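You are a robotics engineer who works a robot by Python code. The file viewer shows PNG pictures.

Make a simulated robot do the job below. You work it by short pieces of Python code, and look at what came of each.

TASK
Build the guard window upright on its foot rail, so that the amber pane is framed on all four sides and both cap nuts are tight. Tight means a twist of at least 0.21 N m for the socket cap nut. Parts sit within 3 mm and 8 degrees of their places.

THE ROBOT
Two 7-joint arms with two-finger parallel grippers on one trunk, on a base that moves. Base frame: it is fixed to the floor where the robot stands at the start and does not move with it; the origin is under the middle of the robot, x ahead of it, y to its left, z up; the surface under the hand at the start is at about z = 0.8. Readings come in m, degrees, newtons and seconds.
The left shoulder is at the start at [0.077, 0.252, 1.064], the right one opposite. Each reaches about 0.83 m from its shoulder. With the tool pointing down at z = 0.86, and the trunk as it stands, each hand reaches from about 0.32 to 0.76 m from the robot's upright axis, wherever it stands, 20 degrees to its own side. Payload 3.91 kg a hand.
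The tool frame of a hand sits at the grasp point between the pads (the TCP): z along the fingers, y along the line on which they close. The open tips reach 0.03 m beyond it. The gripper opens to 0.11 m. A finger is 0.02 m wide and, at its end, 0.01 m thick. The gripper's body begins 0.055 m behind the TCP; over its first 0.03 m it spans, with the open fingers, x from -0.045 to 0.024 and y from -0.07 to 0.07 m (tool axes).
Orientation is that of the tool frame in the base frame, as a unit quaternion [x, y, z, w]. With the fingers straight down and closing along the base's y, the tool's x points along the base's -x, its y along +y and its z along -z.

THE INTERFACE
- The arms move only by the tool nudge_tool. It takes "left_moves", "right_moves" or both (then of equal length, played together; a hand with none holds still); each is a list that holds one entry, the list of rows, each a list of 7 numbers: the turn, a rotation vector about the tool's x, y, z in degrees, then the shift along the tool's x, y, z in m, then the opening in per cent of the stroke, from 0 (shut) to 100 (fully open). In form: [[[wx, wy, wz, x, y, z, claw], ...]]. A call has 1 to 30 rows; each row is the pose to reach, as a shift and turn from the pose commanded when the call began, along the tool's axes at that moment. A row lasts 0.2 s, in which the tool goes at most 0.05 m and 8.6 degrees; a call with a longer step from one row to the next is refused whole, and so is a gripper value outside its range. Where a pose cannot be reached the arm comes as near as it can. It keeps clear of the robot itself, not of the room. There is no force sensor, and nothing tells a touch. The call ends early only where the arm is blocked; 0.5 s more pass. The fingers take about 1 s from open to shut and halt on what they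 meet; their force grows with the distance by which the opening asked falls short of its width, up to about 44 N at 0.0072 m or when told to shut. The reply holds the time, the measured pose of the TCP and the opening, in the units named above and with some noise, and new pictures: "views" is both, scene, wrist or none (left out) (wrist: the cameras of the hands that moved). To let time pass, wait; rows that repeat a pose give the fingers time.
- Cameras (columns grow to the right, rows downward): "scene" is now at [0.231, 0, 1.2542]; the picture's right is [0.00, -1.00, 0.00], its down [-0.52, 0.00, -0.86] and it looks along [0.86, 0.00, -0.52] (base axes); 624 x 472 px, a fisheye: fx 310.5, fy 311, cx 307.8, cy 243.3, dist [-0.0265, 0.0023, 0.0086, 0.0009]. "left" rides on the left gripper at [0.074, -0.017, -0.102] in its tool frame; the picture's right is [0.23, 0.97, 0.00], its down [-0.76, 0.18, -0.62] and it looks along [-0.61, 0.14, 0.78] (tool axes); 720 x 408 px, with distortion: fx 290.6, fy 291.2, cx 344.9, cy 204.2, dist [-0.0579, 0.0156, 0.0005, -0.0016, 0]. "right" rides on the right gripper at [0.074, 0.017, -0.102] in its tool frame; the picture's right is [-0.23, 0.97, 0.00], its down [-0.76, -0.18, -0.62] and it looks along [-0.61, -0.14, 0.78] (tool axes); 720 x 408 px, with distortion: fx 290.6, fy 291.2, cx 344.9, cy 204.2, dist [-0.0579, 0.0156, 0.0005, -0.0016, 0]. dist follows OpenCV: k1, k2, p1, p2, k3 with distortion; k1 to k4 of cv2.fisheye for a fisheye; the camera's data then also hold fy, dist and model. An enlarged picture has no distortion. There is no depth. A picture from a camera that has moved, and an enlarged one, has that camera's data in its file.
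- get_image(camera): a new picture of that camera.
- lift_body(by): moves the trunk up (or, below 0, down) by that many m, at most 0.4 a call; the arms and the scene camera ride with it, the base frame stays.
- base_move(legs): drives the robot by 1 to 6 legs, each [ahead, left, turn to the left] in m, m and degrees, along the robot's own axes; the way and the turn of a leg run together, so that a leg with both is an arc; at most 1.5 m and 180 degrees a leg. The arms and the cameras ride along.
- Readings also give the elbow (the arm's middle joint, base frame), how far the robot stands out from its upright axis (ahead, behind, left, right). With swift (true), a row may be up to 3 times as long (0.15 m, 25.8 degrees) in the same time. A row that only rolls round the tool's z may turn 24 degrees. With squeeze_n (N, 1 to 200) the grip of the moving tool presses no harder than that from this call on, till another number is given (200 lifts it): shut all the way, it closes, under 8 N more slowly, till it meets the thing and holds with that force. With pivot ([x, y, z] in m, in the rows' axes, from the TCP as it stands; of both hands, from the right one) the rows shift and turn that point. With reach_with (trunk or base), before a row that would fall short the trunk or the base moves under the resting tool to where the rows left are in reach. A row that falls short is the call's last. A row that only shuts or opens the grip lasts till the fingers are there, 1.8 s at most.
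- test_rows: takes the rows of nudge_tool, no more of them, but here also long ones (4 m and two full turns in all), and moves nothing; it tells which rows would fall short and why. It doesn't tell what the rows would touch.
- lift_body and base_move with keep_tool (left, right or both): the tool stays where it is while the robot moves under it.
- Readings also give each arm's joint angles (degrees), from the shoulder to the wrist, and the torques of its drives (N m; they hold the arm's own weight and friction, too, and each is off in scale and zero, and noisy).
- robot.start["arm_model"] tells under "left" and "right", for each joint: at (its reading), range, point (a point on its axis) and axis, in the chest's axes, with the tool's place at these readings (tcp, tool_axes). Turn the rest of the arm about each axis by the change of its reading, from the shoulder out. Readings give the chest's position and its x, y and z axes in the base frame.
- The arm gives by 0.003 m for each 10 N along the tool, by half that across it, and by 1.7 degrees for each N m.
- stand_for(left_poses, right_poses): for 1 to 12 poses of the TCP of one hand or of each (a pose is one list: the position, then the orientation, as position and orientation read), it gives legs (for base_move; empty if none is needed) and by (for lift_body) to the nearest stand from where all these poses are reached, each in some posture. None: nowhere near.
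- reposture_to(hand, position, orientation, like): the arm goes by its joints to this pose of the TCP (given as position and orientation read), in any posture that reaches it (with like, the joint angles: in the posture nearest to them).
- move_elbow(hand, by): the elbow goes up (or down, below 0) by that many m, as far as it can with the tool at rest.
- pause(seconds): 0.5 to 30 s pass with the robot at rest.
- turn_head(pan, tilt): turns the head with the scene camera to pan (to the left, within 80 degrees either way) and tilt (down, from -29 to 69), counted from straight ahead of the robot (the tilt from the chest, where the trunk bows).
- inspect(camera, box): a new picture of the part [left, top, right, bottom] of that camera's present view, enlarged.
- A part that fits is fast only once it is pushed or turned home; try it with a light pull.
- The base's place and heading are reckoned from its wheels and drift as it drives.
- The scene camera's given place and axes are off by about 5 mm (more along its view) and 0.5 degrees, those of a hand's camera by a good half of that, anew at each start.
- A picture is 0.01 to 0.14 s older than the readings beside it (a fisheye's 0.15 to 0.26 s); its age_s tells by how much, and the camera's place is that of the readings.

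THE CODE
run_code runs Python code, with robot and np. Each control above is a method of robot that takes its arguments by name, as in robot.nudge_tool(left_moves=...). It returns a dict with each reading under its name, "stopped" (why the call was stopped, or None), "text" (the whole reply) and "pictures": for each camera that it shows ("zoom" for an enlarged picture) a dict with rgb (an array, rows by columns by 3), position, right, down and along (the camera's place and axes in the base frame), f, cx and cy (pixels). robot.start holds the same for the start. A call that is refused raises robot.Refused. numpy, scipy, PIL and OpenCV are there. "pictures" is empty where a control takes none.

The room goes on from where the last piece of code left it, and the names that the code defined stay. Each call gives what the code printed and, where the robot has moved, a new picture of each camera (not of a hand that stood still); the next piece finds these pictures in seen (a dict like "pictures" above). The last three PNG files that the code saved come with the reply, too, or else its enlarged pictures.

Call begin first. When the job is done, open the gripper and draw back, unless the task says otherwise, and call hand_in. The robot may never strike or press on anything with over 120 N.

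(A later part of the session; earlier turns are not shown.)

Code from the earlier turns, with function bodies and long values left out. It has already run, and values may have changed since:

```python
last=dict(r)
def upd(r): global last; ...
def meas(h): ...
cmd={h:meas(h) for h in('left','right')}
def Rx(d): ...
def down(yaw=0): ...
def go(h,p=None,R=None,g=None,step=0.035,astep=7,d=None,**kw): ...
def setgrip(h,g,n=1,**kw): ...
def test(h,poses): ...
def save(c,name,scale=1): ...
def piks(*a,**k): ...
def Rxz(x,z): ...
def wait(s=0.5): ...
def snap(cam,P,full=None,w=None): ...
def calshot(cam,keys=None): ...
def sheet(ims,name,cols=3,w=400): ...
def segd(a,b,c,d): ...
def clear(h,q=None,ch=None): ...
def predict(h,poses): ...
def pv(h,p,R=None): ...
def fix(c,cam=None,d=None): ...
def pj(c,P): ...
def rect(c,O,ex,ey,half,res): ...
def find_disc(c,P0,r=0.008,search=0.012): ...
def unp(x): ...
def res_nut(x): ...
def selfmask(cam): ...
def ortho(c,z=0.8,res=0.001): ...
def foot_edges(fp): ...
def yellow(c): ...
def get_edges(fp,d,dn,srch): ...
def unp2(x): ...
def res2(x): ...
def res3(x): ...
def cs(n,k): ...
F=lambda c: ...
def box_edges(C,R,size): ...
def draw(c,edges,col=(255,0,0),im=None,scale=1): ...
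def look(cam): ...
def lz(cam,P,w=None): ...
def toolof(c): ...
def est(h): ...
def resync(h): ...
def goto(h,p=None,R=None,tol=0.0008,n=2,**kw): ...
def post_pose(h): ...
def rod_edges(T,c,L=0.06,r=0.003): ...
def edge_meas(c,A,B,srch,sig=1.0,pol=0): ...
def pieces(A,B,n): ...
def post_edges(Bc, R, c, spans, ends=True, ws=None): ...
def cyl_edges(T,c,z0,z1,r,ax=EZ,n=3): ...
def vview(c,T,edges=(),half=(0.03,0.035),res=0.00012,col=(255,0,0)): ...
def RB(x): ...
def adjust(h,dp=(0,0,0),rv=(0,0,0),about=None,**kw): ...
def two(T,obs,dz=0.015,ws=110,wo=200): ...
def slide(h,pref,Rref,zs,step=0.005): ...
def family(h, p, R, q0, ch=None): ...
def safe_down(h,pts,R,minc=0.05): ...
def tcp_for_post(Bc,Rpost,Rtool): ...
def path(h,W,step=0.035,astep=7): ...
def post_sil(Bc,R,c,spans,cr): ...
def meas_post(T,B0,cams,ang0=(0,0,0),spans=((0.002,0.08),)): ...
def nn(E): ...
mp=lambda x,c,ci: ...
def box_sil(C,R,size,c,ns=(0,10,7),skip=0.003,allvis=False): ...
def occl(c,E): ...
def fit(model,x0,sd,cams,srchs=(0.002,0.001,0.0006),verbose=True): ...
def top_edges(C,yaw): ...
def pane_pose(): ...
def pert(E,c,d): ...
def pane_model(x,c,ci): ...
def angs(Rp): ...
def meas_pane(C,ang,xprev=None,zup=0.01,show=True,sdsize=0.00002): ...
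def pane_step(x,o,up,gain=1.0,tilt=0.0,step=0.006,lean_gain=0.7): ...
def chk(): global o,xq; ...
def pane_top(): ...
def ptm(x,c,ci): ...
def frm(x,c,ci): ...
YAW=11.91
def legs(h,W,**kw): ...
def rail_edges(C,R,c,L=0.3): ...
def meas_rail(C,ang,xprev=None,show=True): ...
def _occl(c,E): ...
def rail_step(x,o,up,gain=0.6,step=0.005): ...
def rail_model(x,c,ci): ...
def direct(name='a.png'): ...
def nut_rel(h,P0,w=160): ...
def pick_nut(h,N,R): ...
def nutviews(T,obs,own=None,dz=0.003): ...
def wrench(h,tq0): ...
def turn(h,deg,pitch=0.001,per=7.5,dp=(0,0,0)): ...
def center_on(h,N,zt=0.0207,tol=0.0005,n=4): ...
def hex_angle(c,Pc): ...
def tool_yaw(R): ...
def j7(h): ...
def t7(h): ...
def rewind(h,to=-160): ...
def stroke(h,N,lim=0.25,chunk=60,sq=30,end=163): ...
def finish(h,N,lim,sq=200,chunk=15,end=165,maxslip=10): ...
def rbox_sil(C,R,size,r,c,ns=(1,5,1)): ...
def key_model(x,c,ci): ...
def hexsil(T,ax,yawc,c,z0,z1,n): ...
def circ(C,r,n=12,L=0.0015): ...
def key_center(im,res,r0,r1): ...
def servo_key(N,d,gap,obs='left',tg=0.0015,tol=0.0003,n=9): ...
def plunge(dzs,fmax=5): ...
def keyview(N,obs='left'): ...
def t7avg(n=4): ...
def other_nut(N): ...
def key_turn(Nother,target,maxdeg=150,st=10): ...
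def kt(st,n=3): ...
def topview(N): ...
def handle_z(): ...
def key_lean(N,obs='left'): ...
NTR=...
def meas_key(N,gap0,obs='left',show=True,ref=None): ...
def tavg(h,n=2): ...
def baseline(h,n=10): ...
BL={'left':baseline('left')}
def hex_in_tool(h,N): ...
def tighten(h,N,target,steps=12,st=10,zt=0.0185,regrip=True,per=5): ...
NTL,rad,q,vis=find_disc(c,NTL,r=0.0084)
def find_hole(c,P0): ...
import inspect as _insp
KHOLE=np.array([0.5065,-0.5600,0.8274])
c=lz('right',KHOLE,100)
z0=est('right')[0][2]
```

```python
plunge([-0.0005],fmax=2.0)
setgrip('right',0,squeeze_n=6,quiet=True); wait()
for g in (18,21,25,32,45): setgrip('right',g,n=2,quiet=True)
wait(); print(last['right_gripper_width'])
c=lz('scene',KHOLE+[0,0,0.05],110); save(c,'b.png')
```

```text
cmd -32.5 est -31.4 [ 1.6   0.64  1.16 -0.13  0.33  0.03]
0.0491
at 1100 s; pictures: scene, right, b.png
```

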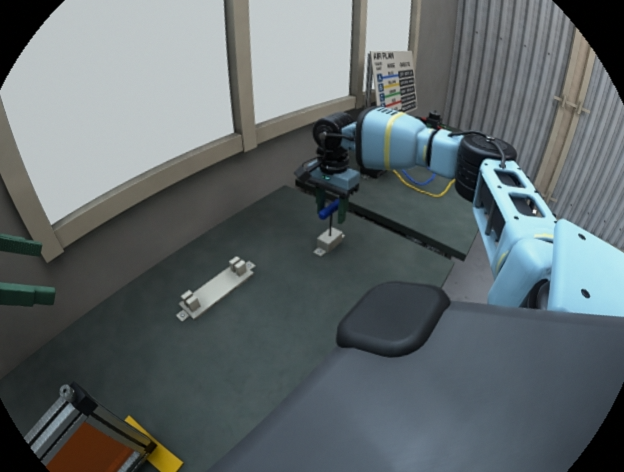

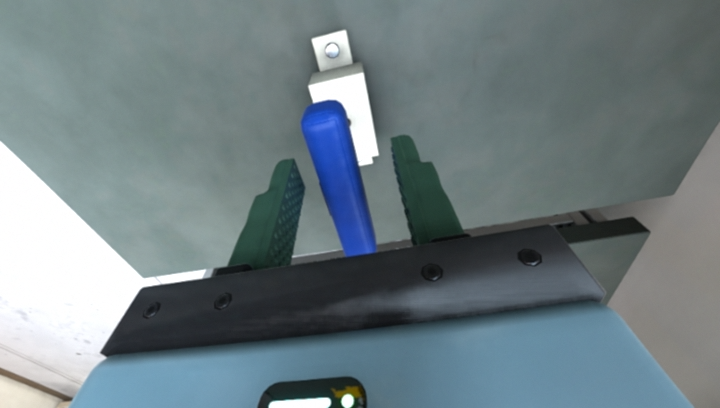

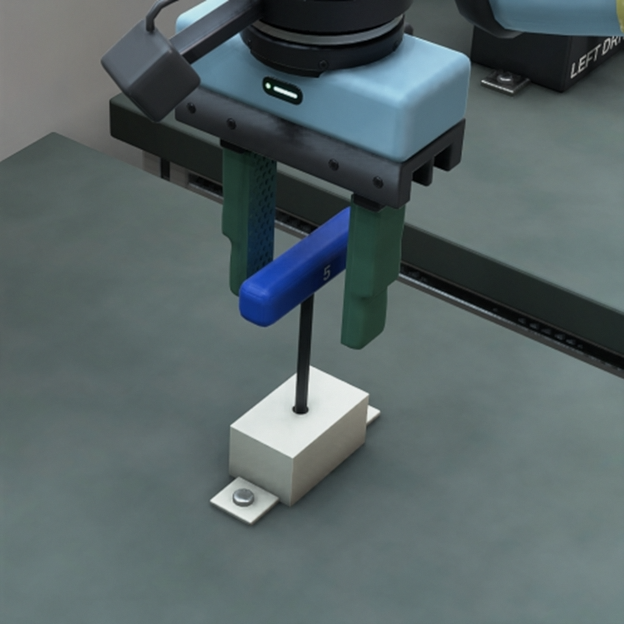

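```python
go('right',d=[0,0,0.06],step=0.015,quiet=True); go('right',d=[0,0,0.09],quiet=True); wait()
print(meas('right')[0], last['right_joint angles'])
print(meas('left'), last['left_joint angles'], last['left_elbow'], clear('left'))
r=robot.turn_head(pan=10,tilt=40); upd(r)
```

```text
[ 0.5058 -0.5558  1.0656] [127.3, 67.7, -85.9, 69.8, -91.2, 105.3, -88.5]
(array([0.5591, 0.0303, 1.1196]), array([[ 0.0346,  0.9994,  0.0048],
       [ 0.6733, -0.0197, -0.7391],
       [-0.7386,  0.0288, -0.6735]])) [127.6, 30.1, -90.0, 84.6, 128.7, -57.9, -43.3] [0.3651, 0.4056, 1.2053] (np.float64(0.113), 'upper', 'rodL')
at 1104 s; pictures: scene, right
```

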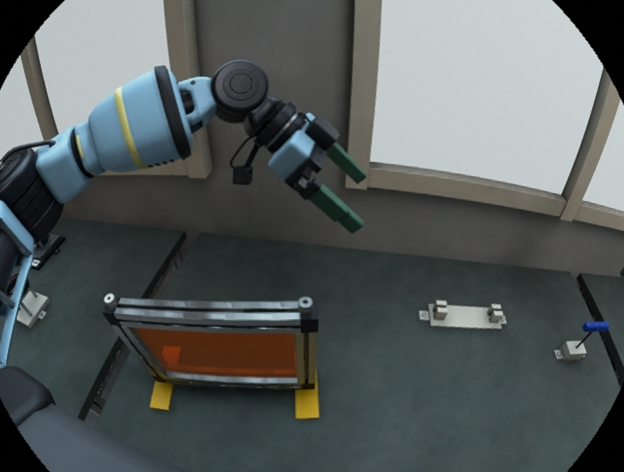

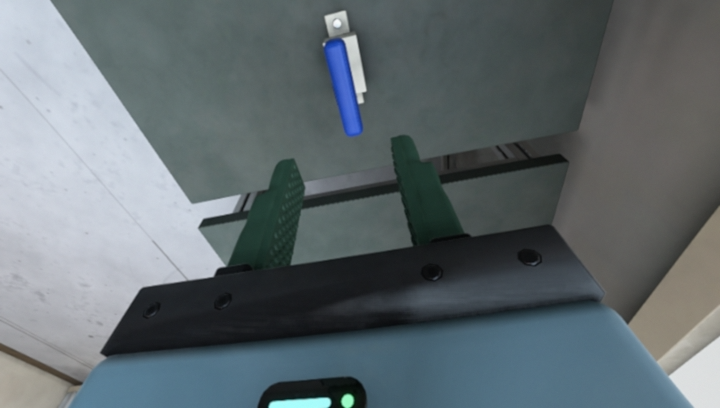

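```python
resync('left'); RL=cmd['left'][1]
for W in ([([0.56,0.05,1.18],RL),([0.55,0.25,1.2],RL),([0.50,0.45,1.2],RL)],
          [([0.56,0.05,1.18],RL),([0.55,0.25,1.2],Rx(20)@RL),([0.50,0.45,1.18],Rx(40)@RL)]):
    W=[(np.array(p,float),R) for p,R in W]
    print(predict('left',path('left',W))); print(test('left',W))
```

```text
(((np.float64(0.122), 'upper', 'rodL'), np.float64(0.0), 34), array([ 128.,   65.,  -73.,   64.,  133., -109.,  -72.]), np.float64(0.0), 6)
every row is in reach
(((np.float64(0.122), 'upper', 'rodL'), np.float64(0.0), 34), array([ 143.,   61.,  -90.,   79.,  106., -113.,  -69.]), np.float64(0.0), 2)
every row is in reach
at 1104 s; pictures: scene
```

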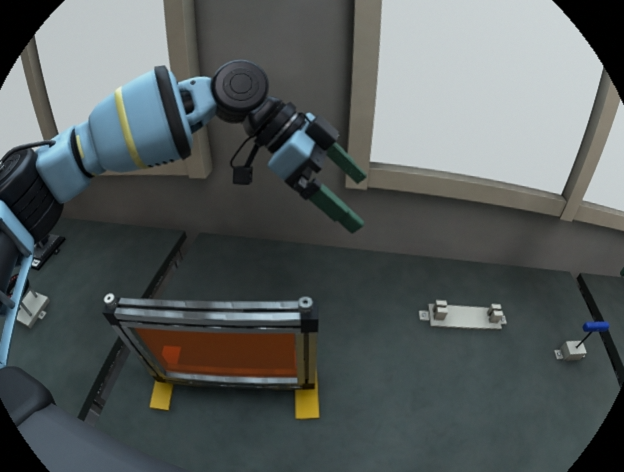

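```python
for p,R in [([0.56,0.05,1.18],RL),([0.55,0.15,1.19],RL),([0.55,0.25,1.19],RL),([0.53,0.33,1.18],RL)]:
    ok=legs('left',[(np.array(p,float),R)])
    if not ok or clear('left')[0]<0.07: print('halt'); break
```

```text
left [0.5625 0.0488 1.1816] [130.8, 30.2, -86.3, 79.9, 131.0, -65.5, -43.0] [0.3544, 0.4068, 1.2313] (np.float64(0.137), 'upper', 'rodL')
left [0.5466 0.1497 1.189 ] [131.0, 43.4, -83.7, 85.0, 133.4, -73.0, -47.5] [0.3171, 0.4717, 1.2177] (np.float64(0.158), 'upper', 'rodL')
left [0.5533 0.2498 1.1917] [130.1, 51.1, -82.6, 78.5, 135.8, -83.5, -57.4] [0.2868, 0.5051, 1.2125] (np.float64(0.175), 'upper', 'rodL')
left [0.5275 0.3305 1.1778] [127.6, 60.8, -80.9, 79.5, 136.3, -89.7, -63.6] [0.244, 0.5403, 1.1944] (np.float64(0.2), 'upper', 'rodL')
at 1110 s; pictures: scene, left
```

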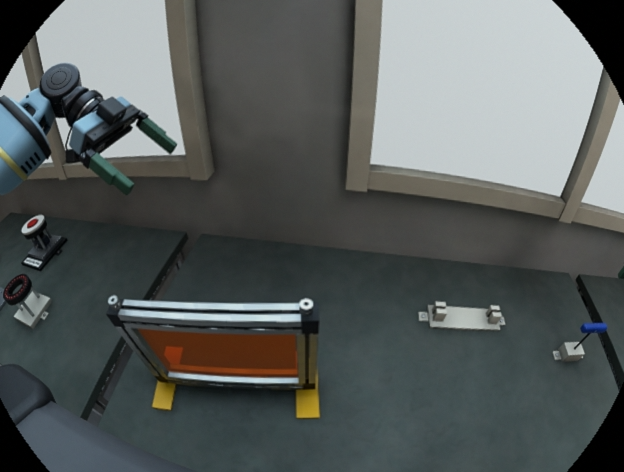

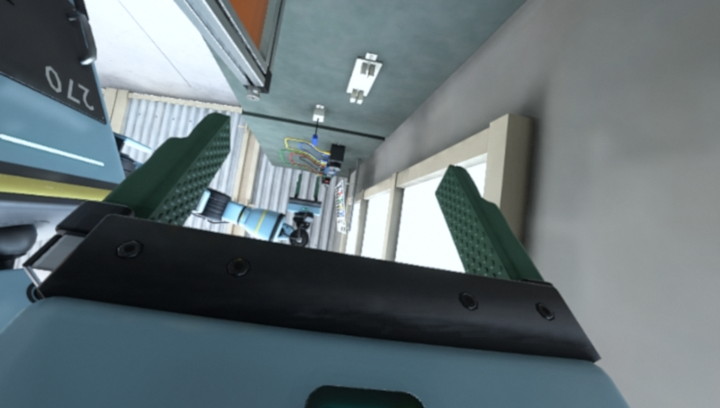

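```python
resync('right')
W=[(np.array([0.50,-0.52,1.12]),down(-90)),(np.array([0.45,-0.25,1.13]),down(-40)),(np.array([0.43,-0.08,1.13]),down(-5)),(NTR+[0,0,0.075],down(YAW))]
print(predict('right',path('right',W))); print(test('right',W)); print(YAW)
```

```text
(((np.float64(0.11), 'hand', 'rodR'), np.float64(0.0), 19), array([ 134.,    5.,  -85.,   90.,  -71.,   96., -105.]), np.float64(0.0), 5)
every row is in reach
11.91
at 1110 s; pictures: scene
```

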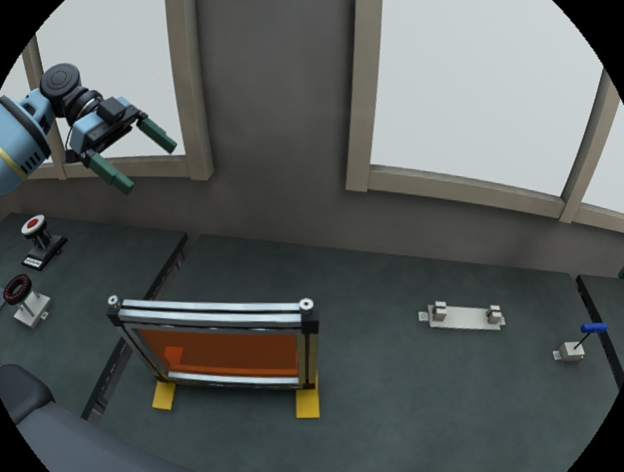

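```python
setgrip('right',30,n=2,squeeze_n=200,quiet=True)
ok=True
for w in W:
    ok=legs('right',[w])
    if not ok: break
if ok:
    goto('right',NTR+[0,0,0.06],down(YAW),step=0.01)
    Pc,p,Rt,rad,q,c=nut_rel('right',NTR); print(Pc,p,rad,q,hex_angle(c,Pc)); save(c,'a.png')
```

```text
right [ 0.4989 -0.5199  1.1194] [131.4, 66.5, -84.9, 74.8, -88.7, 110.9, -81.2] [0.2096, -0.5311, 1.1985] (np.float64(0.424), 'upper', 'rodR')
right [ 0.4467 -0.2518  1.1294] [127.7, 52.3, -76.8, 108.9, -74.6, 108.9, -80.3] [0.2757, -0.4863, 1.2116] (np.float64(0.308), 'hand', 'rodR')
right [ 0.4334 -0.0801  1.128 ] [125.7, 26.6, -74.2, 104.7, -74.6, 107.1, -93.8] [0.3581, -0.3614, 1.2194] (np.float64(0.174), 'hand', 'rodR')
right [0.4197 0.0621 1.1126] [125.2, 3.9, -76.0, 90.9, -79.6, 104.3, -102.7] [0.3847, -0.2338, 1.2182] (np.float64(0.108), 'hand', 'rodR')
right at [0.4214 0.0602 1.1005] err [ 1.1 -0.7  0.3] [-0.08  0.17 -0.16] w 0.0331 q [124.0, 4.3, -76.7, 91.5, -80.2, 103.7, -102.7] clear 0.095
[0.421  0.0616 1.0402] [0.4215 0.0599 1.1004] 0.00819378992635696 0.9305555555555556 (np.float64(51.396839248729705), np.float64(0.4430876323072986))
at 1123 s; pictures: scene, right, a.png
```

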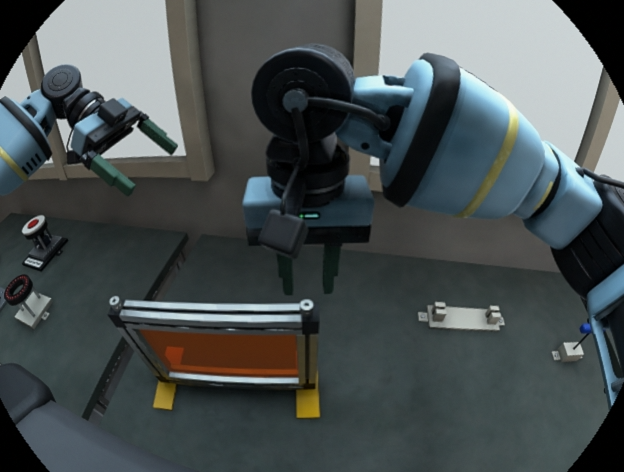

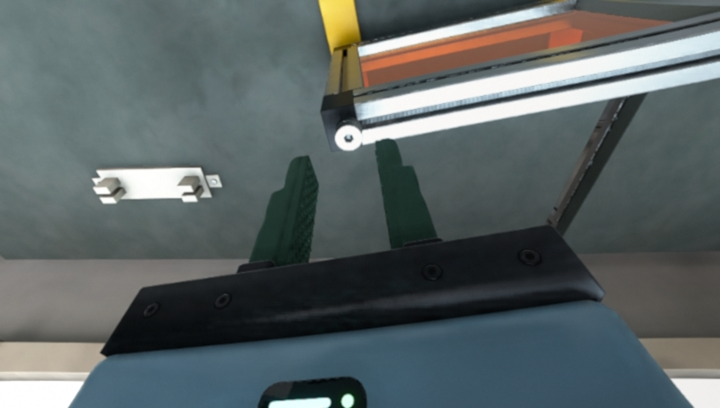

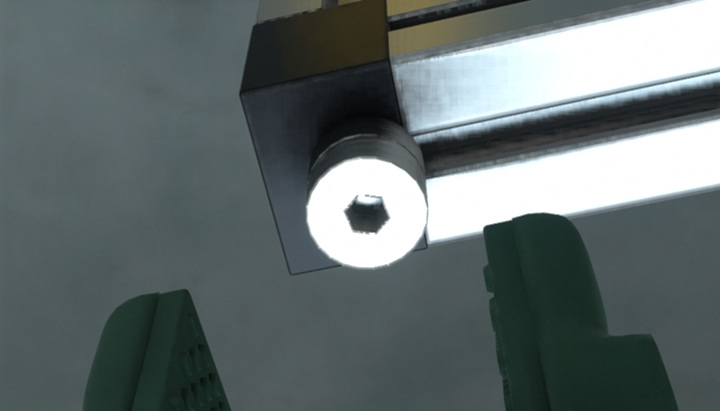

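```python
NTR=Pc.copy()
BL['right']=baseline('right'); print(np.round(BL['right'],3), BL['right'][:,2].mean())
N=tighten('right',NTR,0.32,steps=6)
print(N)
```

```text
[[-92.8    -0.12   -0.145]
 [-82.8    -0.13   -0.16 ]
 [-73.1    -0.14   -0.16 ]
 [-62.9    -0.16   -0.16 ]
 [-53.4    -0.13   -0.135]
 [-43.4    -0.14   -0.17 ]
 [-33.1    -0.13   -0.17 ]
 [-23.4    -0.13   -0.135]
 [-13.4    -0.14   -0.15 ]
 [ -3.4    -0.15   -0.175]] -0.15600000000000003
right at [0.4211 0.0613 1.0616] err [-0.3 -0.3  0.9] [-0.08 -0.07 -0.07] w 0.0331 q [125.6, 5.6, -83.8, 94.2, -79.2, 96.1, -102.5] clear 0.055
 centred [ 0.3 -0.4 -0.8] nut [0.4218 0.0616 1.0402] tilt 0.35
start hex 51.4 [ 0.6 -0.3 17.5] 0.03
j7 -93.2 net 0.23 0.181 hex 42.1 0.51 nut turned 9.3 slip 0.2 off [ 0.1 -0.5] w 0.0155
j7 -82.8 net 0.28 0.226 hex 35.6 0.54 nut turned 15.8 slip 4.0 off [ 0.1 -0.6] w 0.0157
j7 -73.1 net 0.26 0.181 hex 34.7 0.6 nut turned 16.7 slip 8.8 off [-0.  -0.3] w 0.0162
j7 -63.2 net 0.2 0.141 hex 34.6 0.57 nut turned 16.8 slip 10.0 off [ 0.5 -0.3] w 0.0163
j7 -53.1 net 0.14 0.116 hex 34.4 0.7 nut turned 17.0 slip 9.9 off [-0.1 -0.1] w 0.0158
j7 -43.4 net 0.09 0.076 hex 34.6 0.62 nut turned 16.8 slip 10.3 off [ 0.1 -0.3] w 0.0154
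[0.4218 0.0616 1.0402]
at 1150 s; pictures: scene, right, a.png
```

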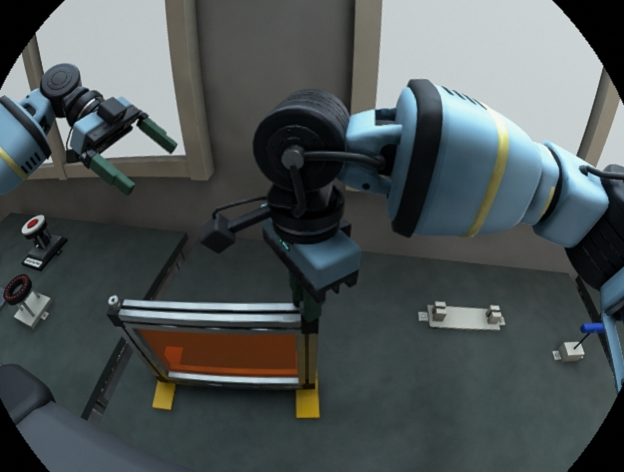

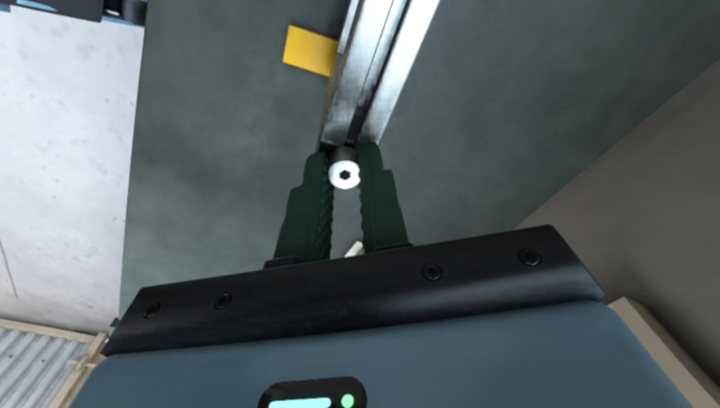

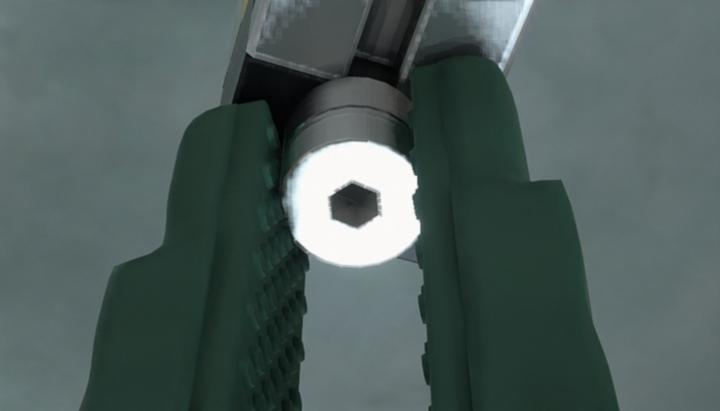

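```python
N=tighten('right',N,0.34,steps=14,regrip=False,st=7.5,per=7.5)
```

```text
start hex 34.7 [ 0.1 -0.3 18.8] 0.07
j7 -36.4 net 0.23 0.141 hex 33.5 0.63 nut turned 1.2 slip 5.9 off [-0.2 -0.1] w 0.0155
j7 -28.8 net 0.28 0.206 hex 31.9 0.5 nut turned 2.7 slip 6.0 off [-0.6 -0.3] w 0.016
j7 -21.1 net 0.24 0.201 hex 31.0 0.53 nut turned 3.7 slip 7.0 off [-0.4 -0.1] w 0.0161
j7 -13.8 net 0.24 0.196 hex 30.6 0.42 nut turned 4.0 slip 7.1 off [-0.1 -0.2] w 0.0162
j7 -6.2 net 0.2 0.171 hex 20.8 0.44 nut turned 13.8 slip -2.3 off [3.6 1. ] w 0.0159
j7 0.9 net 0.16 0.151 hex 24.7 0.21 nut turned 10.0 slip 11.2 off [3.9 1.3] w 0.016
j7 8.4 net 0.13 0.061 hex 29.0 0.42 nut turned 5.6 slip 11.8 off [ 0.4 -0.4] w 0.0156
j7 15.4 net 0.11 0.081 hex 52.3 0.14 nut turned -17.6 slip -29.3 off [4.7 1.3] w 0.0156
j7 22.8 net 0.24 0.196 hex 27.4 0.5 nut turned 7.2 slip -17.4 off [-0.4  0. ] w 0.0156
j7 29.7 net 0.17 0.146 hex 27.7 0.43 nut turned 7.0 slip 7.5 off [-0.2  0.1] w 0.0157
j7 37.3 net 0.15 0.091 hex 26.8 0.36 nut turned 7.9 slip 6.9 off [-0.9 -0. ] w 0.0156
j7 44.5 net 0.22 0.201 hex 31.9 0.48 nut turned 2.7 slip 12.4 off [4.1 0.7] w 0.0156
j7 51.8 net 0.22 0.186 hex 26.5 0.49 nut turned 8.2 slip 2.3 off [3.7 0.6] w 0.016
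j7 59.0 net 0.24 0.196 hex 24.3 0.41 nut turned 10.4 slip 5.1 off [3.5 0.4] w 0.0157
at 1166 s; pictures: scene, right, a.png
```

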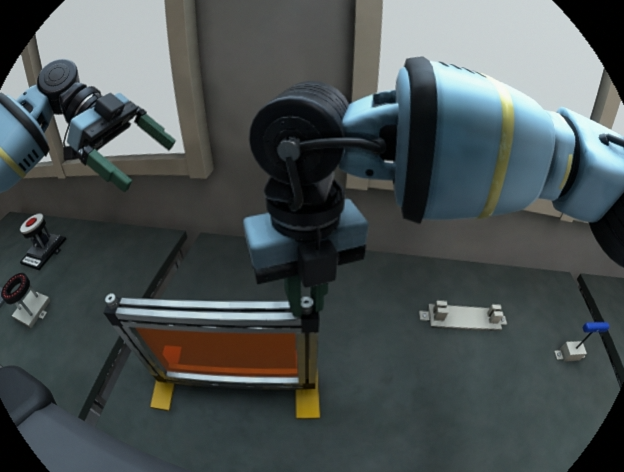

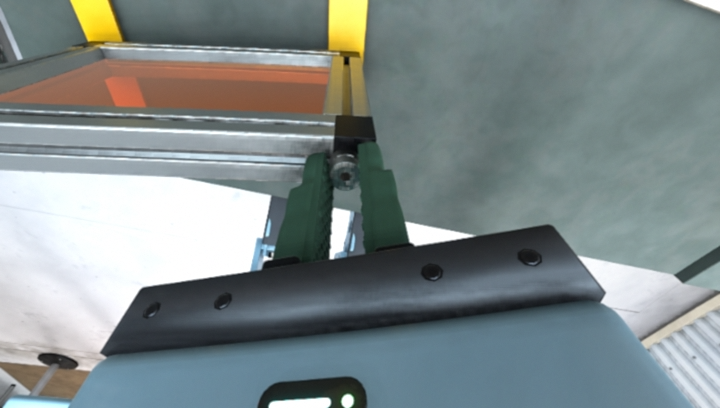

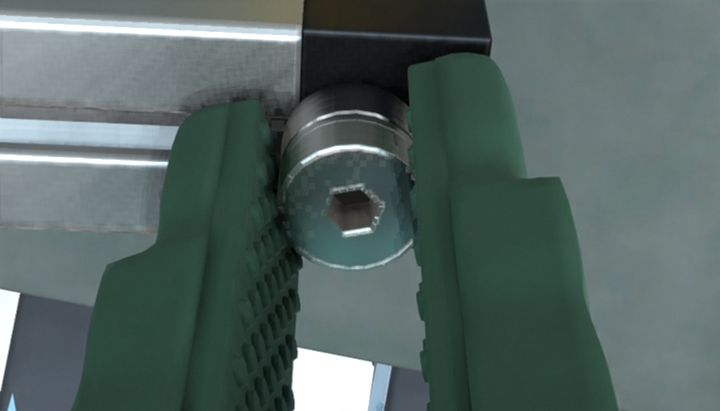

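```python
setgrip('right',0,squeeze_n=8,quiet=True); setgrip('right',30,n=3,quiet=True); wait()
go('right',d=[0,0,0.02],step=0.008,quiet=True); rewind('right',to=-110); print(j7('right'))
resync('right'); Pc,p,Rt,rad,q,c=nut_rel('right',NTR); print(Pc,rad,q,hex_angle(c,Pc))
if q>0.6:
    NTR=Pc.copy()
    N=tighten('right',NTR,0.36,steps=8,st=12,per=12,zt=0.0178)
```

```text
-97.8
[0.4218 0.0624 1.0402] 0.008089233703433348 0.9583333333333334 (np.float64(27.066165484815638), np.float64(0.45069866527678426))
right at [0.4202 0.0616 1.0612] err [-1.5 -0.8  1.2] [ 0.03  0.05 -0.23] w 0.0326 q [125.4, 5.3, -82.6, 94.0, -79.9, 97.5, -97.3] clear 0.056
 centred [-0.1 -0.1 -0.5] nut [0.4225 0.0614 1.0402] tilt 0.08
start hex 26.2 [ 0.2 -0.5 18.4] -0.02
j7 -85.7 net 0.12 0.106 hex 26.4 0.52 nut turned -0.2 slip 11.9 off [ 0.4 -0.5] w 0.0158
j7 -74.2 net 0.23 0.171 hex 25.6 0.57 nut turned 0.6 slip 11.0 off [ 0.  -0.3] w 0.0158
j7 -62.2 net 0.22 0.171 hex 25.6 0.61 nut turned 0.6 slip 12.1 off [ 0.2 -0.3] w 0.0159
j7 -50.3 net 0.16 0.146 hex 25.5 0.63 nut turned 0.7 slip 12.0 off [ 0.9 -0.2] w 0.0159
j7 -38.4 net 0.14 0.091 hex 25.1 0.64 nut turned 1.1 slip 11.7 off [ 0.3 -0.1] w 0.0157
j7 -26.7 net 0.2 0.181 hex 24.1 0.56 nut turned 2.1 slip 10.9 off [ 0.5 -0.3] w 0.0157
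j7 -14.8 net 0.18 0.141 hex 23.6 0.41 nut turned 2.6 slip 11.4 off [ 0.  -0.4] w 0.0157
j7 -2.8 net 0.18 0.161 hex 19.9 0.22 nut turned 6.3 slip 8.4 off [3.9 1.4] w 0.016
at 1189 s; pictures: scene, right, a.png
```

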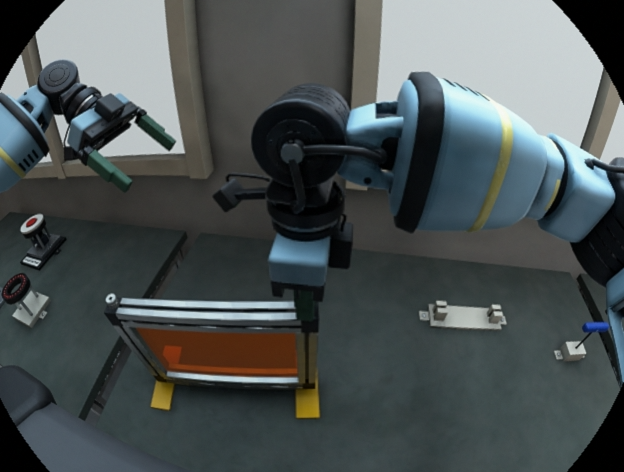

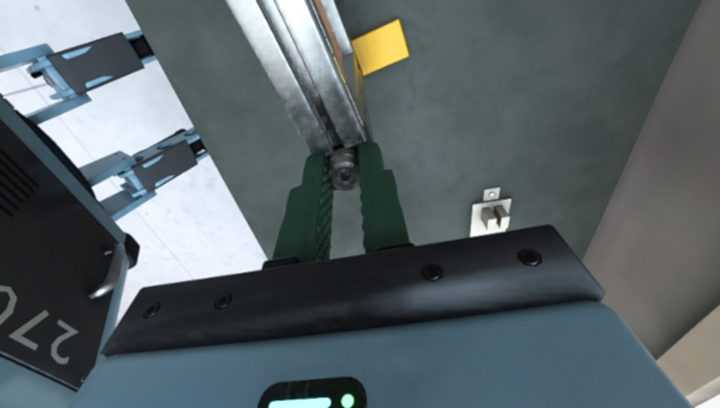

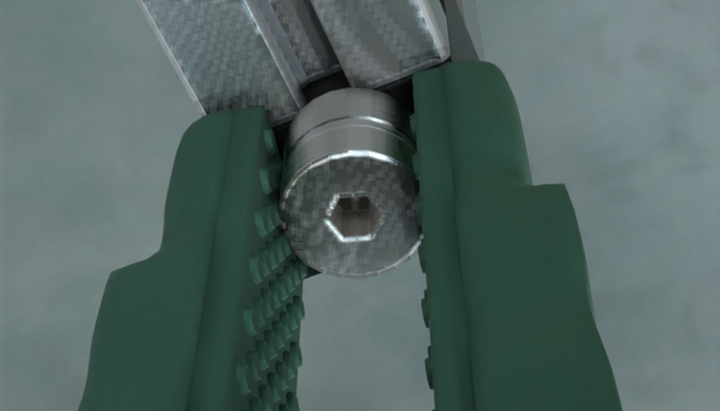

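```python
setgrip('right',0,squeeze_n=8,quiet=True); setgrip('right',30,n=3,quiet=True); wait()
go('right',d=[0,0,0.03],step=0.008,quiet=True); rewind('right',to=-110); print(j7('right'))
resync('right'); Pc,p,Rt,rad,q,c=nut_rel('right',NTR); print(Pc,rad,q,hex_angle(c,Pc)); save(c,'a.png')
if q>0.6: NTR=Pc.copy()
go('right',d=[0,0,0.04],step=0.02,quiet=True)
legs('right',[(np.array([0.43,-0.10,1.13]),down(-5)),(np.array([0.45,-0.30,1.13]),down(-35))])
resync('left')
for yaw in (YAW,YAW+45,YAW+90,YAW-45,YAW-90):
    W=[(np.array([0.50,0.30,1.17]),down(yaw)),(np.array([0.46,0.15,1.14]),down(yaw)),(NTR+[0,0,0.06],down(yaw))]
    print(round(yaw),predict('left',path('left',W)),test('left',W)[:150])
```

```text
-108.0
[0.4218 0.0615 1.0402] 0.008124090139394382 0.9722222222222222 (np.float64(23.564304666383038), np.float64(0.44792983315640916))
right [ 0.4503 -0.3011  1.129 ] [135.4, 58.7, -85.6, 106.8, -73.1, 107.0, -94.0] [0.244, -0.5075, 1.2175] (np.float64(0.35), 'hand', 'rodR')
12 (((np.float64(0.095), 'hand', 'rodR'), np.float64(0.0), 24), array([139.,  22., -92., 105., 112., -91.,  95.]), np.float64(0.0), 8) every row is in reach
57 (((np.float64(0.095), 'hand', 'rodR'), np.float64(0.0), 24), array([139.,  22., -92., 105., 113., -91., 140.]), np.float64(0.0), 8) every row is in reach
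102 (((np.float64(0.072), 'upper', 'rodL'), np.float64(0.0), 3), array([ 118.,   19.,  -68.,  105.,   99., -111., -169.]), np.float64(0.21), 0) left hand would fall short: row 1, 2, 3 (row 1: joint 6, 7 at its end (1 is at the shoulder); short by 0.012 m and 50.0 degrees; another posture of th
-33 (((np.float64(0.095), 'hand', 'rodR'), np.float64(0.0), 24), array([138.,  22., -92., 105., 112., -91.,  50.]), np.float64(0.0), 8) every row is in reach
-78 (((np.float64(0.095), 'hand', 'rodR'), np.float64(0.0), 23), array([138.,  22., -91., 105., 112., -92.,   5.]), np.float64(0.0), 7) every row is in reach
at 1199 s; pictures: scene, right, a.png
```

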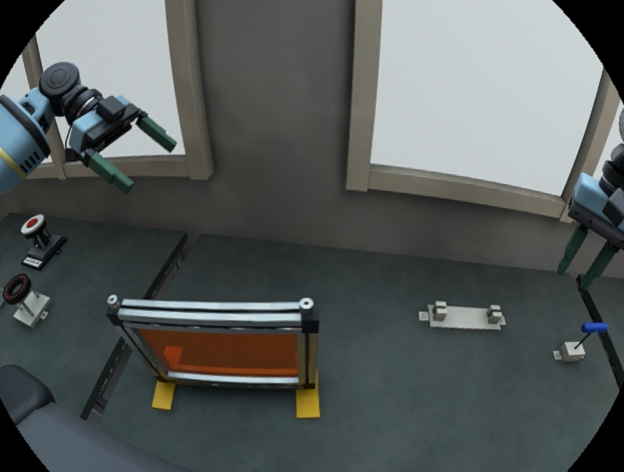

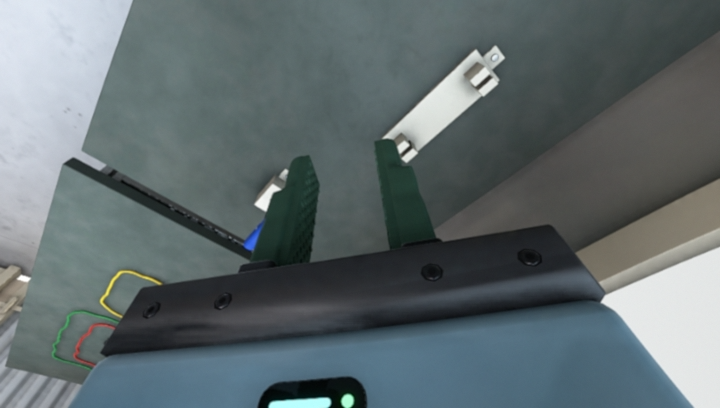

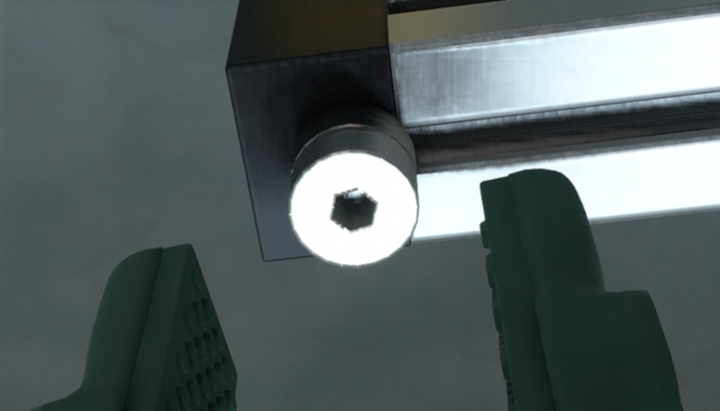

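```python
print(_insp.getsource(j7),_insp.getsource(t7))
setgrip('left',30,n=2,squeeze_n=200,quiet=True)
W=[(np.array([0.50,0.30,1.17]),down(YAW)),(np.array([0.48,0.22,1.15]),down(YAW)),(np.array([0.46,0.15,1.14]),down(YAW)),(NTR+[0,0,0.08],down(YAW))]
ok=True
for w in W:
    ok=legs('left',[w])
    if not ok or clear('left')[0]<0.07: ok=False; print('halt'); break
if ok:
    goto('left',NTR+[0,0,0.06],down(YAW),step=0.01)
    Pc,p,Rt,rad,q,c=nut_rel('left',NTR); print(Pc,p,rad,q,hex_angle(c,Pc)); save(c,'a.png')
```

```text
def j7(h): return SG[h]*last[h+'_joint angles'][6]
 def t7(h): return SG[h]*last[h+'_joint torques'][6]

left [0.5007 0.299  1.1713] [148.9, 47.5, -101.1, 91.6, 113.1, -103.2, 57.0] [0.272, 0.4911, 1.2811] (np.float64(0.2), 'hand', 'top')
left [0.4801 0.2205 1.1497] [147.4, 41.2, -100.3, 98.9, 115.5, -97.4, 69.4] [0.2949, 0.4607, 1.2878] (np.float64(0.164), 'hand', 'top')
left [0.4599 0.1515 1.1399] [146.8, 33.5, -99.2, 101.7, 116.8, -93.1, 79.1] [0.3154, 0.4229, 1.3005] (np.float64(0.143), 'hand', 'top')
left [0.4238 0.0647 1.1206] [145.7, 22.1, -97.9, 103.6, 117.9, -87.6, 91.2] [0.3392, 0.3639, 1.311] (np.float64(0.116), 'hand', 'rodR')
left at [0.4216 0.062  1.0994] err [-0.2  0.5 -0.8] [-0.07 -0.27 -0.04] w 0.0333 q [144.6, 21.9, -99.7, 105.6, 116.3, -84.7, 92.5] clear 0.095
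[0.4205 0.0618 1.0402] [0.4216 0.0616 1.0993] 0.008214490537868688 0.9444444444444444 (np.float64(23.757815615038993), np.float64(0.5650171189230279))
at 1213 s; pictures: scene, left, a.png
```

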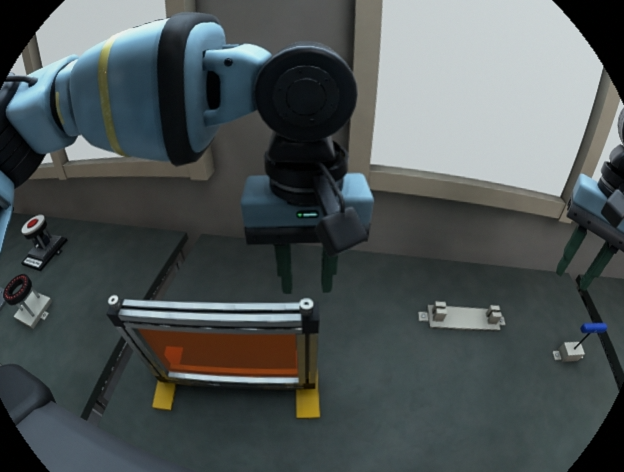

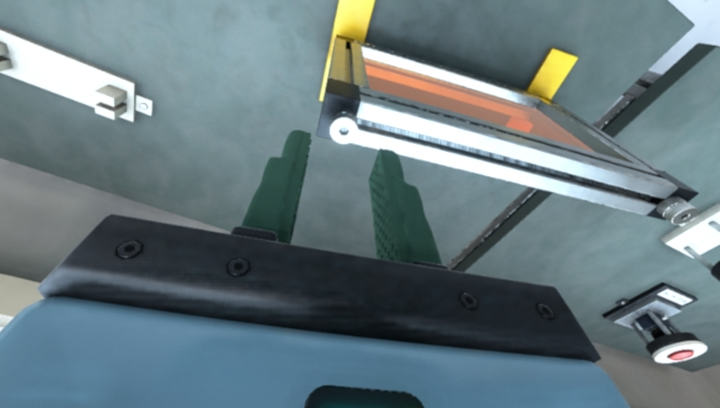

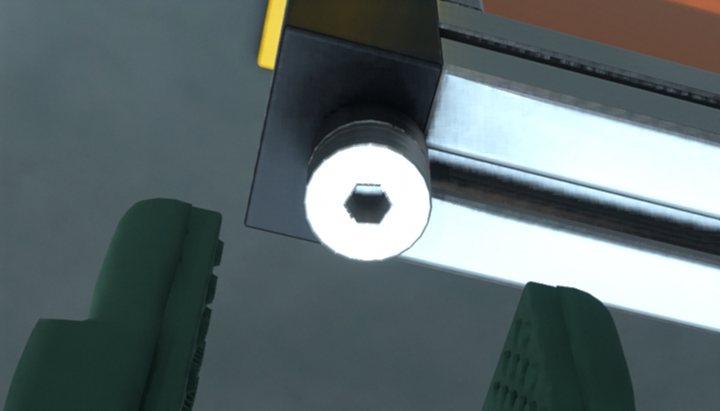

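```python
NR_L=Pc.copy()
BL['left']=baseline('left'); print(np.round(BL['left'],3), BL['left'][:,1:].mean(0))
N=tighten('left',NR_L,0.36,steps=14,st=7.5,per=7.5,zt=0.0182)
print(clear('left'))
```

```text
[[-83.1    -0.1    -0.08 ]
 [-73.1    -0.02   -0.04 ]
 [-64.     -0.02   -0.055]
 [-54.7    -0.04   -0.045]
 [-44.7    -0.08   -0.08 ]
 [-35.     -0.01   -0.045]
 [-25.5    -0.02   -0.045]
 [-16.1    -0.09   -0.085]
 [ -6.2    -0.07   -0.06 ]
 [  3.4    -0.01   -0.045]] [-0.046 -0.058]
left at [0.4205 0.0623 1.0603] err [ 0.8  0.5 -0.1] [0.08 0.09 0.06] w 0.0333 q [141.1, 22.1, -101.6, 108.5, 112.0, -81.4, 94.6] clear 0.056
 centred [ 0.3 -0.1  0.4] nut [0.4196 0.0629 1.0402] tilt 0.21
start hex 24.1 [-0.3 -0.1 17.8] 0.04
j7 -87.4 net 0.21 0.153 hex 24.0 0.36 nut turned 0.0 slip 7.1 off [ 0.2 -0.2] w 0.0162
j7 -80.1 net 0.16 0.133 hex 23.0 0.45 nut turned 1.1 slip 6.6 off [-1.3  0.2] w 0.0157
j7 -73.1 net 0.16 0.138 hex 23.3 0.49 nut turned 0.8 slip 7.6 off [-0.3  0. ] w 0.0156
j7 -66.3 net 0.33 0.258 hex 22.9 0.53 nut turned 1.2 slip 6.9 off [-1.4  0. ] w 0.0156
j7 -58.5 net 0.3 0.203 hex 22.5 0.55 nut turned 1.6 slip 7.2 off [-1.4 -0.1] w 0.0162
j7 -51.3 net 0.32 0.238 hex 21.2 0.62 nut turned 2.8 slip 6.3 off [-0.2 -0.2] w 0.0161
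j7 -44.1 net 0.24 0.203 hex 21.8 0.59 nut turned 2.3 slip 7.8 off [-0.7 -0.1] w 0.0162
j7 -36.6 net 0.18 0.123 hex 21.5 0.59 nut turned 2.5 slip 7.5 off [-0.8  0. ] w 0.0162
j7 -29.3 net 0.13 0.068 hex 21.0 0.62 nut turned 3.0 slip 7.1 off [ 0.2 -0.1] w 0.0157
j7 -22.2 net 0.21 0.188 hex 21.3 0.6 nut turned 2.8 slip 7.5 off [-0.4  0. ] w 0.0156
j7 -14.8 net 0.29 0.223 hex 20.7 0.61 nut turned 3.4 slip 6.9 off [ 0.4 -0.1] w 0.0157
j7 -7.6 net 0.27 0.228 hex 20.2 0.6 nut turned 3.9 slip 7.1 off [ 0.2 -0. ] w 0.0159
j7 -0.4 net 0.25 0.168 hex 20.0 0.57 nut turned 4.1 slip 7.1 off [-1.1  0.1] w 0.016
j7 6.9 net 0.26 0.218 hex 19.3 0.51 nut turned 4.7 slip 6.8 off [-0.5  0.1] w 0.016
(np.float64(0.055), 'hand', 'rodR')
at 1251 s; pictures: scene, left, a.png
```

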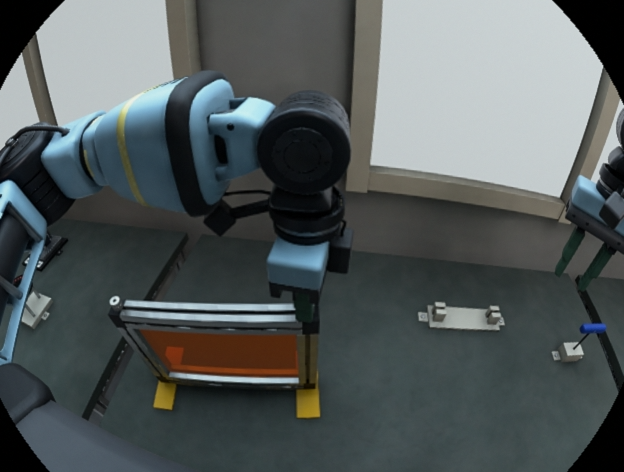

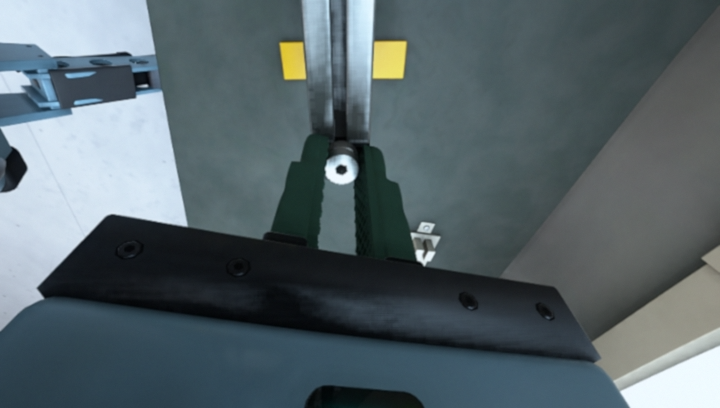

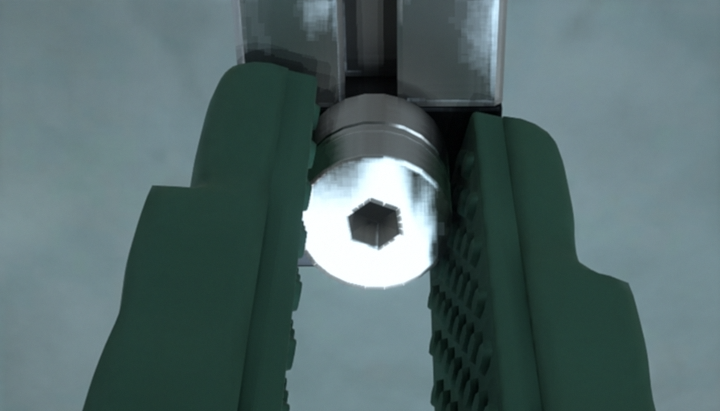

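```python
N2=tighten('left',N,0.38,steps=17,regrip=False,st=7.5,per=7.5)
setgrip('left',0,squeeze_n=8,quiet=True); setgrip('left',30,n=3,quiet=True); wait()
go('left',d=[0,0,0.035],step=0.008,quiet=True); rewind('left',to=-100); resync('left'); print(j7('left'),clear('left'))
Pc,p,Rt,rad,q,c=nut_rel('left',NTR); print(Pc,rad,q,hex_angle(c,Pc)); save(c,'a.png')
```

```text
start hex 19.4 [-0.5  0.2 18.5] 0.18
j7 14.3 net 0.07 0.023 hex 18.6 0.44 nut turned 0.8 slip 7.1 off [0.5 0.1] w 0.0164
j7 21.7 net 0.18 0.163 hex 18.9 0.47 nut turned 0.5 slip 7.8 off [ 0.5 -0. ] w 0.0159
j7 29.2 net 0.22 0.183 hex 18.9 0.44 nut turned 0.5 slip 7.6 off [0.2 0.1] w 0.0157
j7 36.2 net 0.26 0.243 hex 17.8 0.42 nut turned 1.6 slip 6.0 off [0.4 0.1] w 0.0157
j7 43.6 net 0.25 0.208 hex 17.5 0.53 nut turned 1.9 slip 7.3 off [-0.5  0.2] w 0.0158
j7 51.1 net 0.19 0.158 hex 16.4 0.46 nut turned 3.0 slip 6.6 off [ 0.5 -0. ] w 0.0158
j7 58.6 net 0.08 0.063 hex 16.2 0.54 nut turned 3.2 slip 7.4 off [0.3 0.1] w 0.0157
j7 65.8 net 0.27 0.223 hex 12.8 0.26 nut turned 6.6 slip 3.9 off [-2.9 -1.4] w 0.0157
j7 73.1 net 0.26 0.223 hex 14.8 0.33 nut turned 4.6 slip 9.5 off [1.4 0.9] w 0.0164
j7 80.3 net 0.26 0.223 hex 18.3 0.48 nut turned 1.1 slip 11.0 off [ 4.2 -0.7] w 0.0161
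j7 87.9 net 0.19 0.148 hex 16.1 0.54 nut turned 3.3 slip 5.3 off [ 3.4 -0.6] w 0.016
j7 95.7 net 0.2 0.193 hex 15.5 0.41 nut turned 3.9 slip 6.8 off [ 0.9 -0.6] w 0.0158
j7 103.0 net 0.17 0.128 hex 3.1 0.48 nut turned 16.3 slip -4.9 off [ 4.  -0.8] w 0.0158
j7 110.5 net 0.18 0.133 hex 53.0 0.16 nut turned 26.4 slip -2.6 off [ 3.9 -0.7] w 0.0156
j7 118.1 net 0.26 0.238 hex 42.5 0.42 nut turned 36.9 slip -3.1 off [ 3.9 -0.8] w 0.0154
j7 125.6 net 0.29 0.243 hex 32.9 0.38 nut turned 46.5 slip -1.9 off [ 3.9 -0.8] w 0.0159
j7 132.9 net 0.29 0.253 hex 26.5 0.44 nut turned 52.9 slip 0.9 off [ 3.1 -0.7] w 0.0162
-95.3 (np.float64(0.089), 'hand', 'rodR')
[0.4201 0.061  1.0402] 0.008216498945244859 0.9583333333333334 (np.float64(13.66425113782087), np.float64(0.4480101549242898))
at 1277 s; pictures: scene, left, a.png
```

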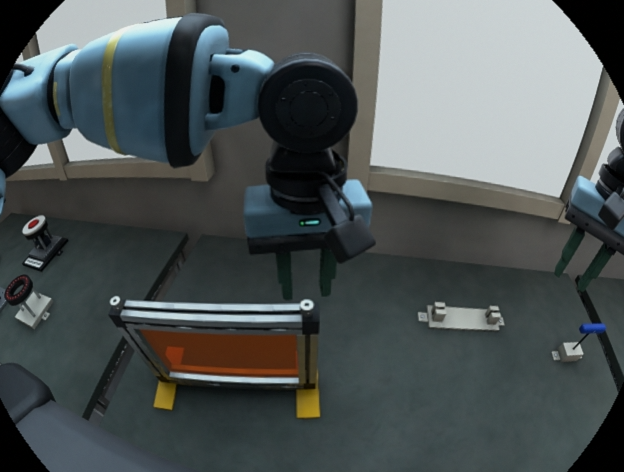

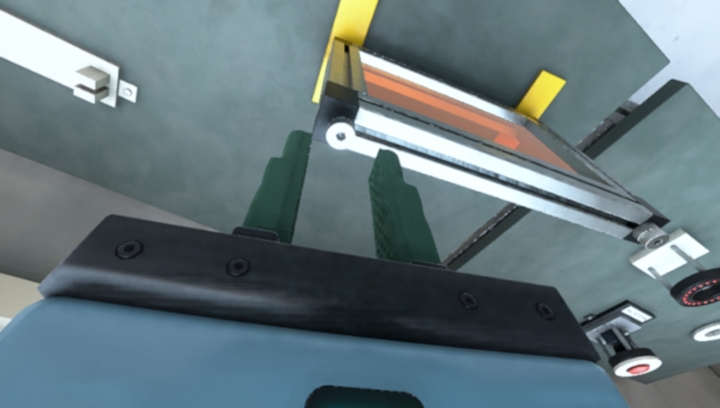

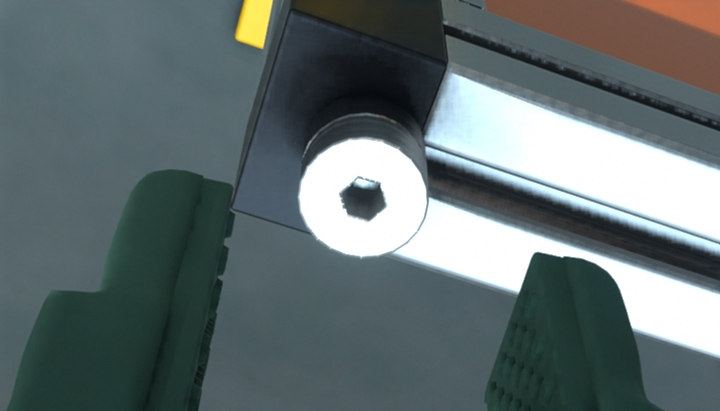

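```python
NTR=np.array([0.4205,0.0613,1.0402])
W=[(NTR+[0,0,0.085],down(YAW)),(np.array([0.40,0.16,1.13]),down(YAW+10)),(np.array([0.38,0.26,1.13]),down(YAW+25)),(NTL+[0,0,0.08],down(YAW+35))]
print(predict('left',path('left',W)),test('left',W)[:200])
ok=True
for w in W:
    ok=legs('left',[w])
    if not ok or clear('left')[0]<0.07: ok=False; print('halt'); break
if ok:
    goto('left',NTL+[0,0,0.06],cmd['left'][1],step=0.01)
    Pc,p,Rt,rad,q,c=nut_rel('left',NTL); print(Pc,p,rad,q,hex_angle(c,Pc)); save(c,'a.png')
```

```text
(((np.float64(0.115), 'hand', 'rodL'), np.float64(0.0), 14), array([ 153.,   69., -102.,  125.,  114., -101.,  104.]), np.float64(0.0), 14) every row is in reach
left [0.4206 0.0617 1.1249] [149.6, 20.8, -102.8, 103.6, 121.4, -84.0, 89.8] [0.3293, 0.3562, 1.3328] (np.float64(0.119), 'hand', 'rodR')
left [0.3985 0.1603 1.129 ] [152.1, 38.5, -103.2, 115.9, 120.7, -87.5, 95.6] [0.2885, 0.4491, 1.3173] (np.float64(0.125), 'hand', 'top')
left [0.3775 0.2585 1.1327] [153.5, 56.5, -102.4, 123.0, 118.2, -95.6, 102.6] [0.2309, 0.527, 1.2803] (np.float64(0.128), 'hand', 'top')
left [0.3713 0.326  1.1187] [153.4, 68.3, -103.7, 124.6, 114.1, -100.1, 104.2] [0.1865, 0.5627, 1.2395] (np.float64(0.115), 'hand', 'rodL')
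left at [0.3666 0.3274 1.1002] err [-0.2  0.7 -0. ] [ 0.09  0.07 -0.08] w 0.0328 q [151.5, 69.9, -104.4, 127.0, 111.9, -98.5, 104.5] clear 0.095
[0.3677 0.3268 1.0402] [0.3667 0.3274 1.1002] 0.00823599641586321 0.9444444444444444 (np.float64(17.497659806746707), np.float64(0.46438662307036643))
at 1285 s; pictures: scene, left, a.png
```

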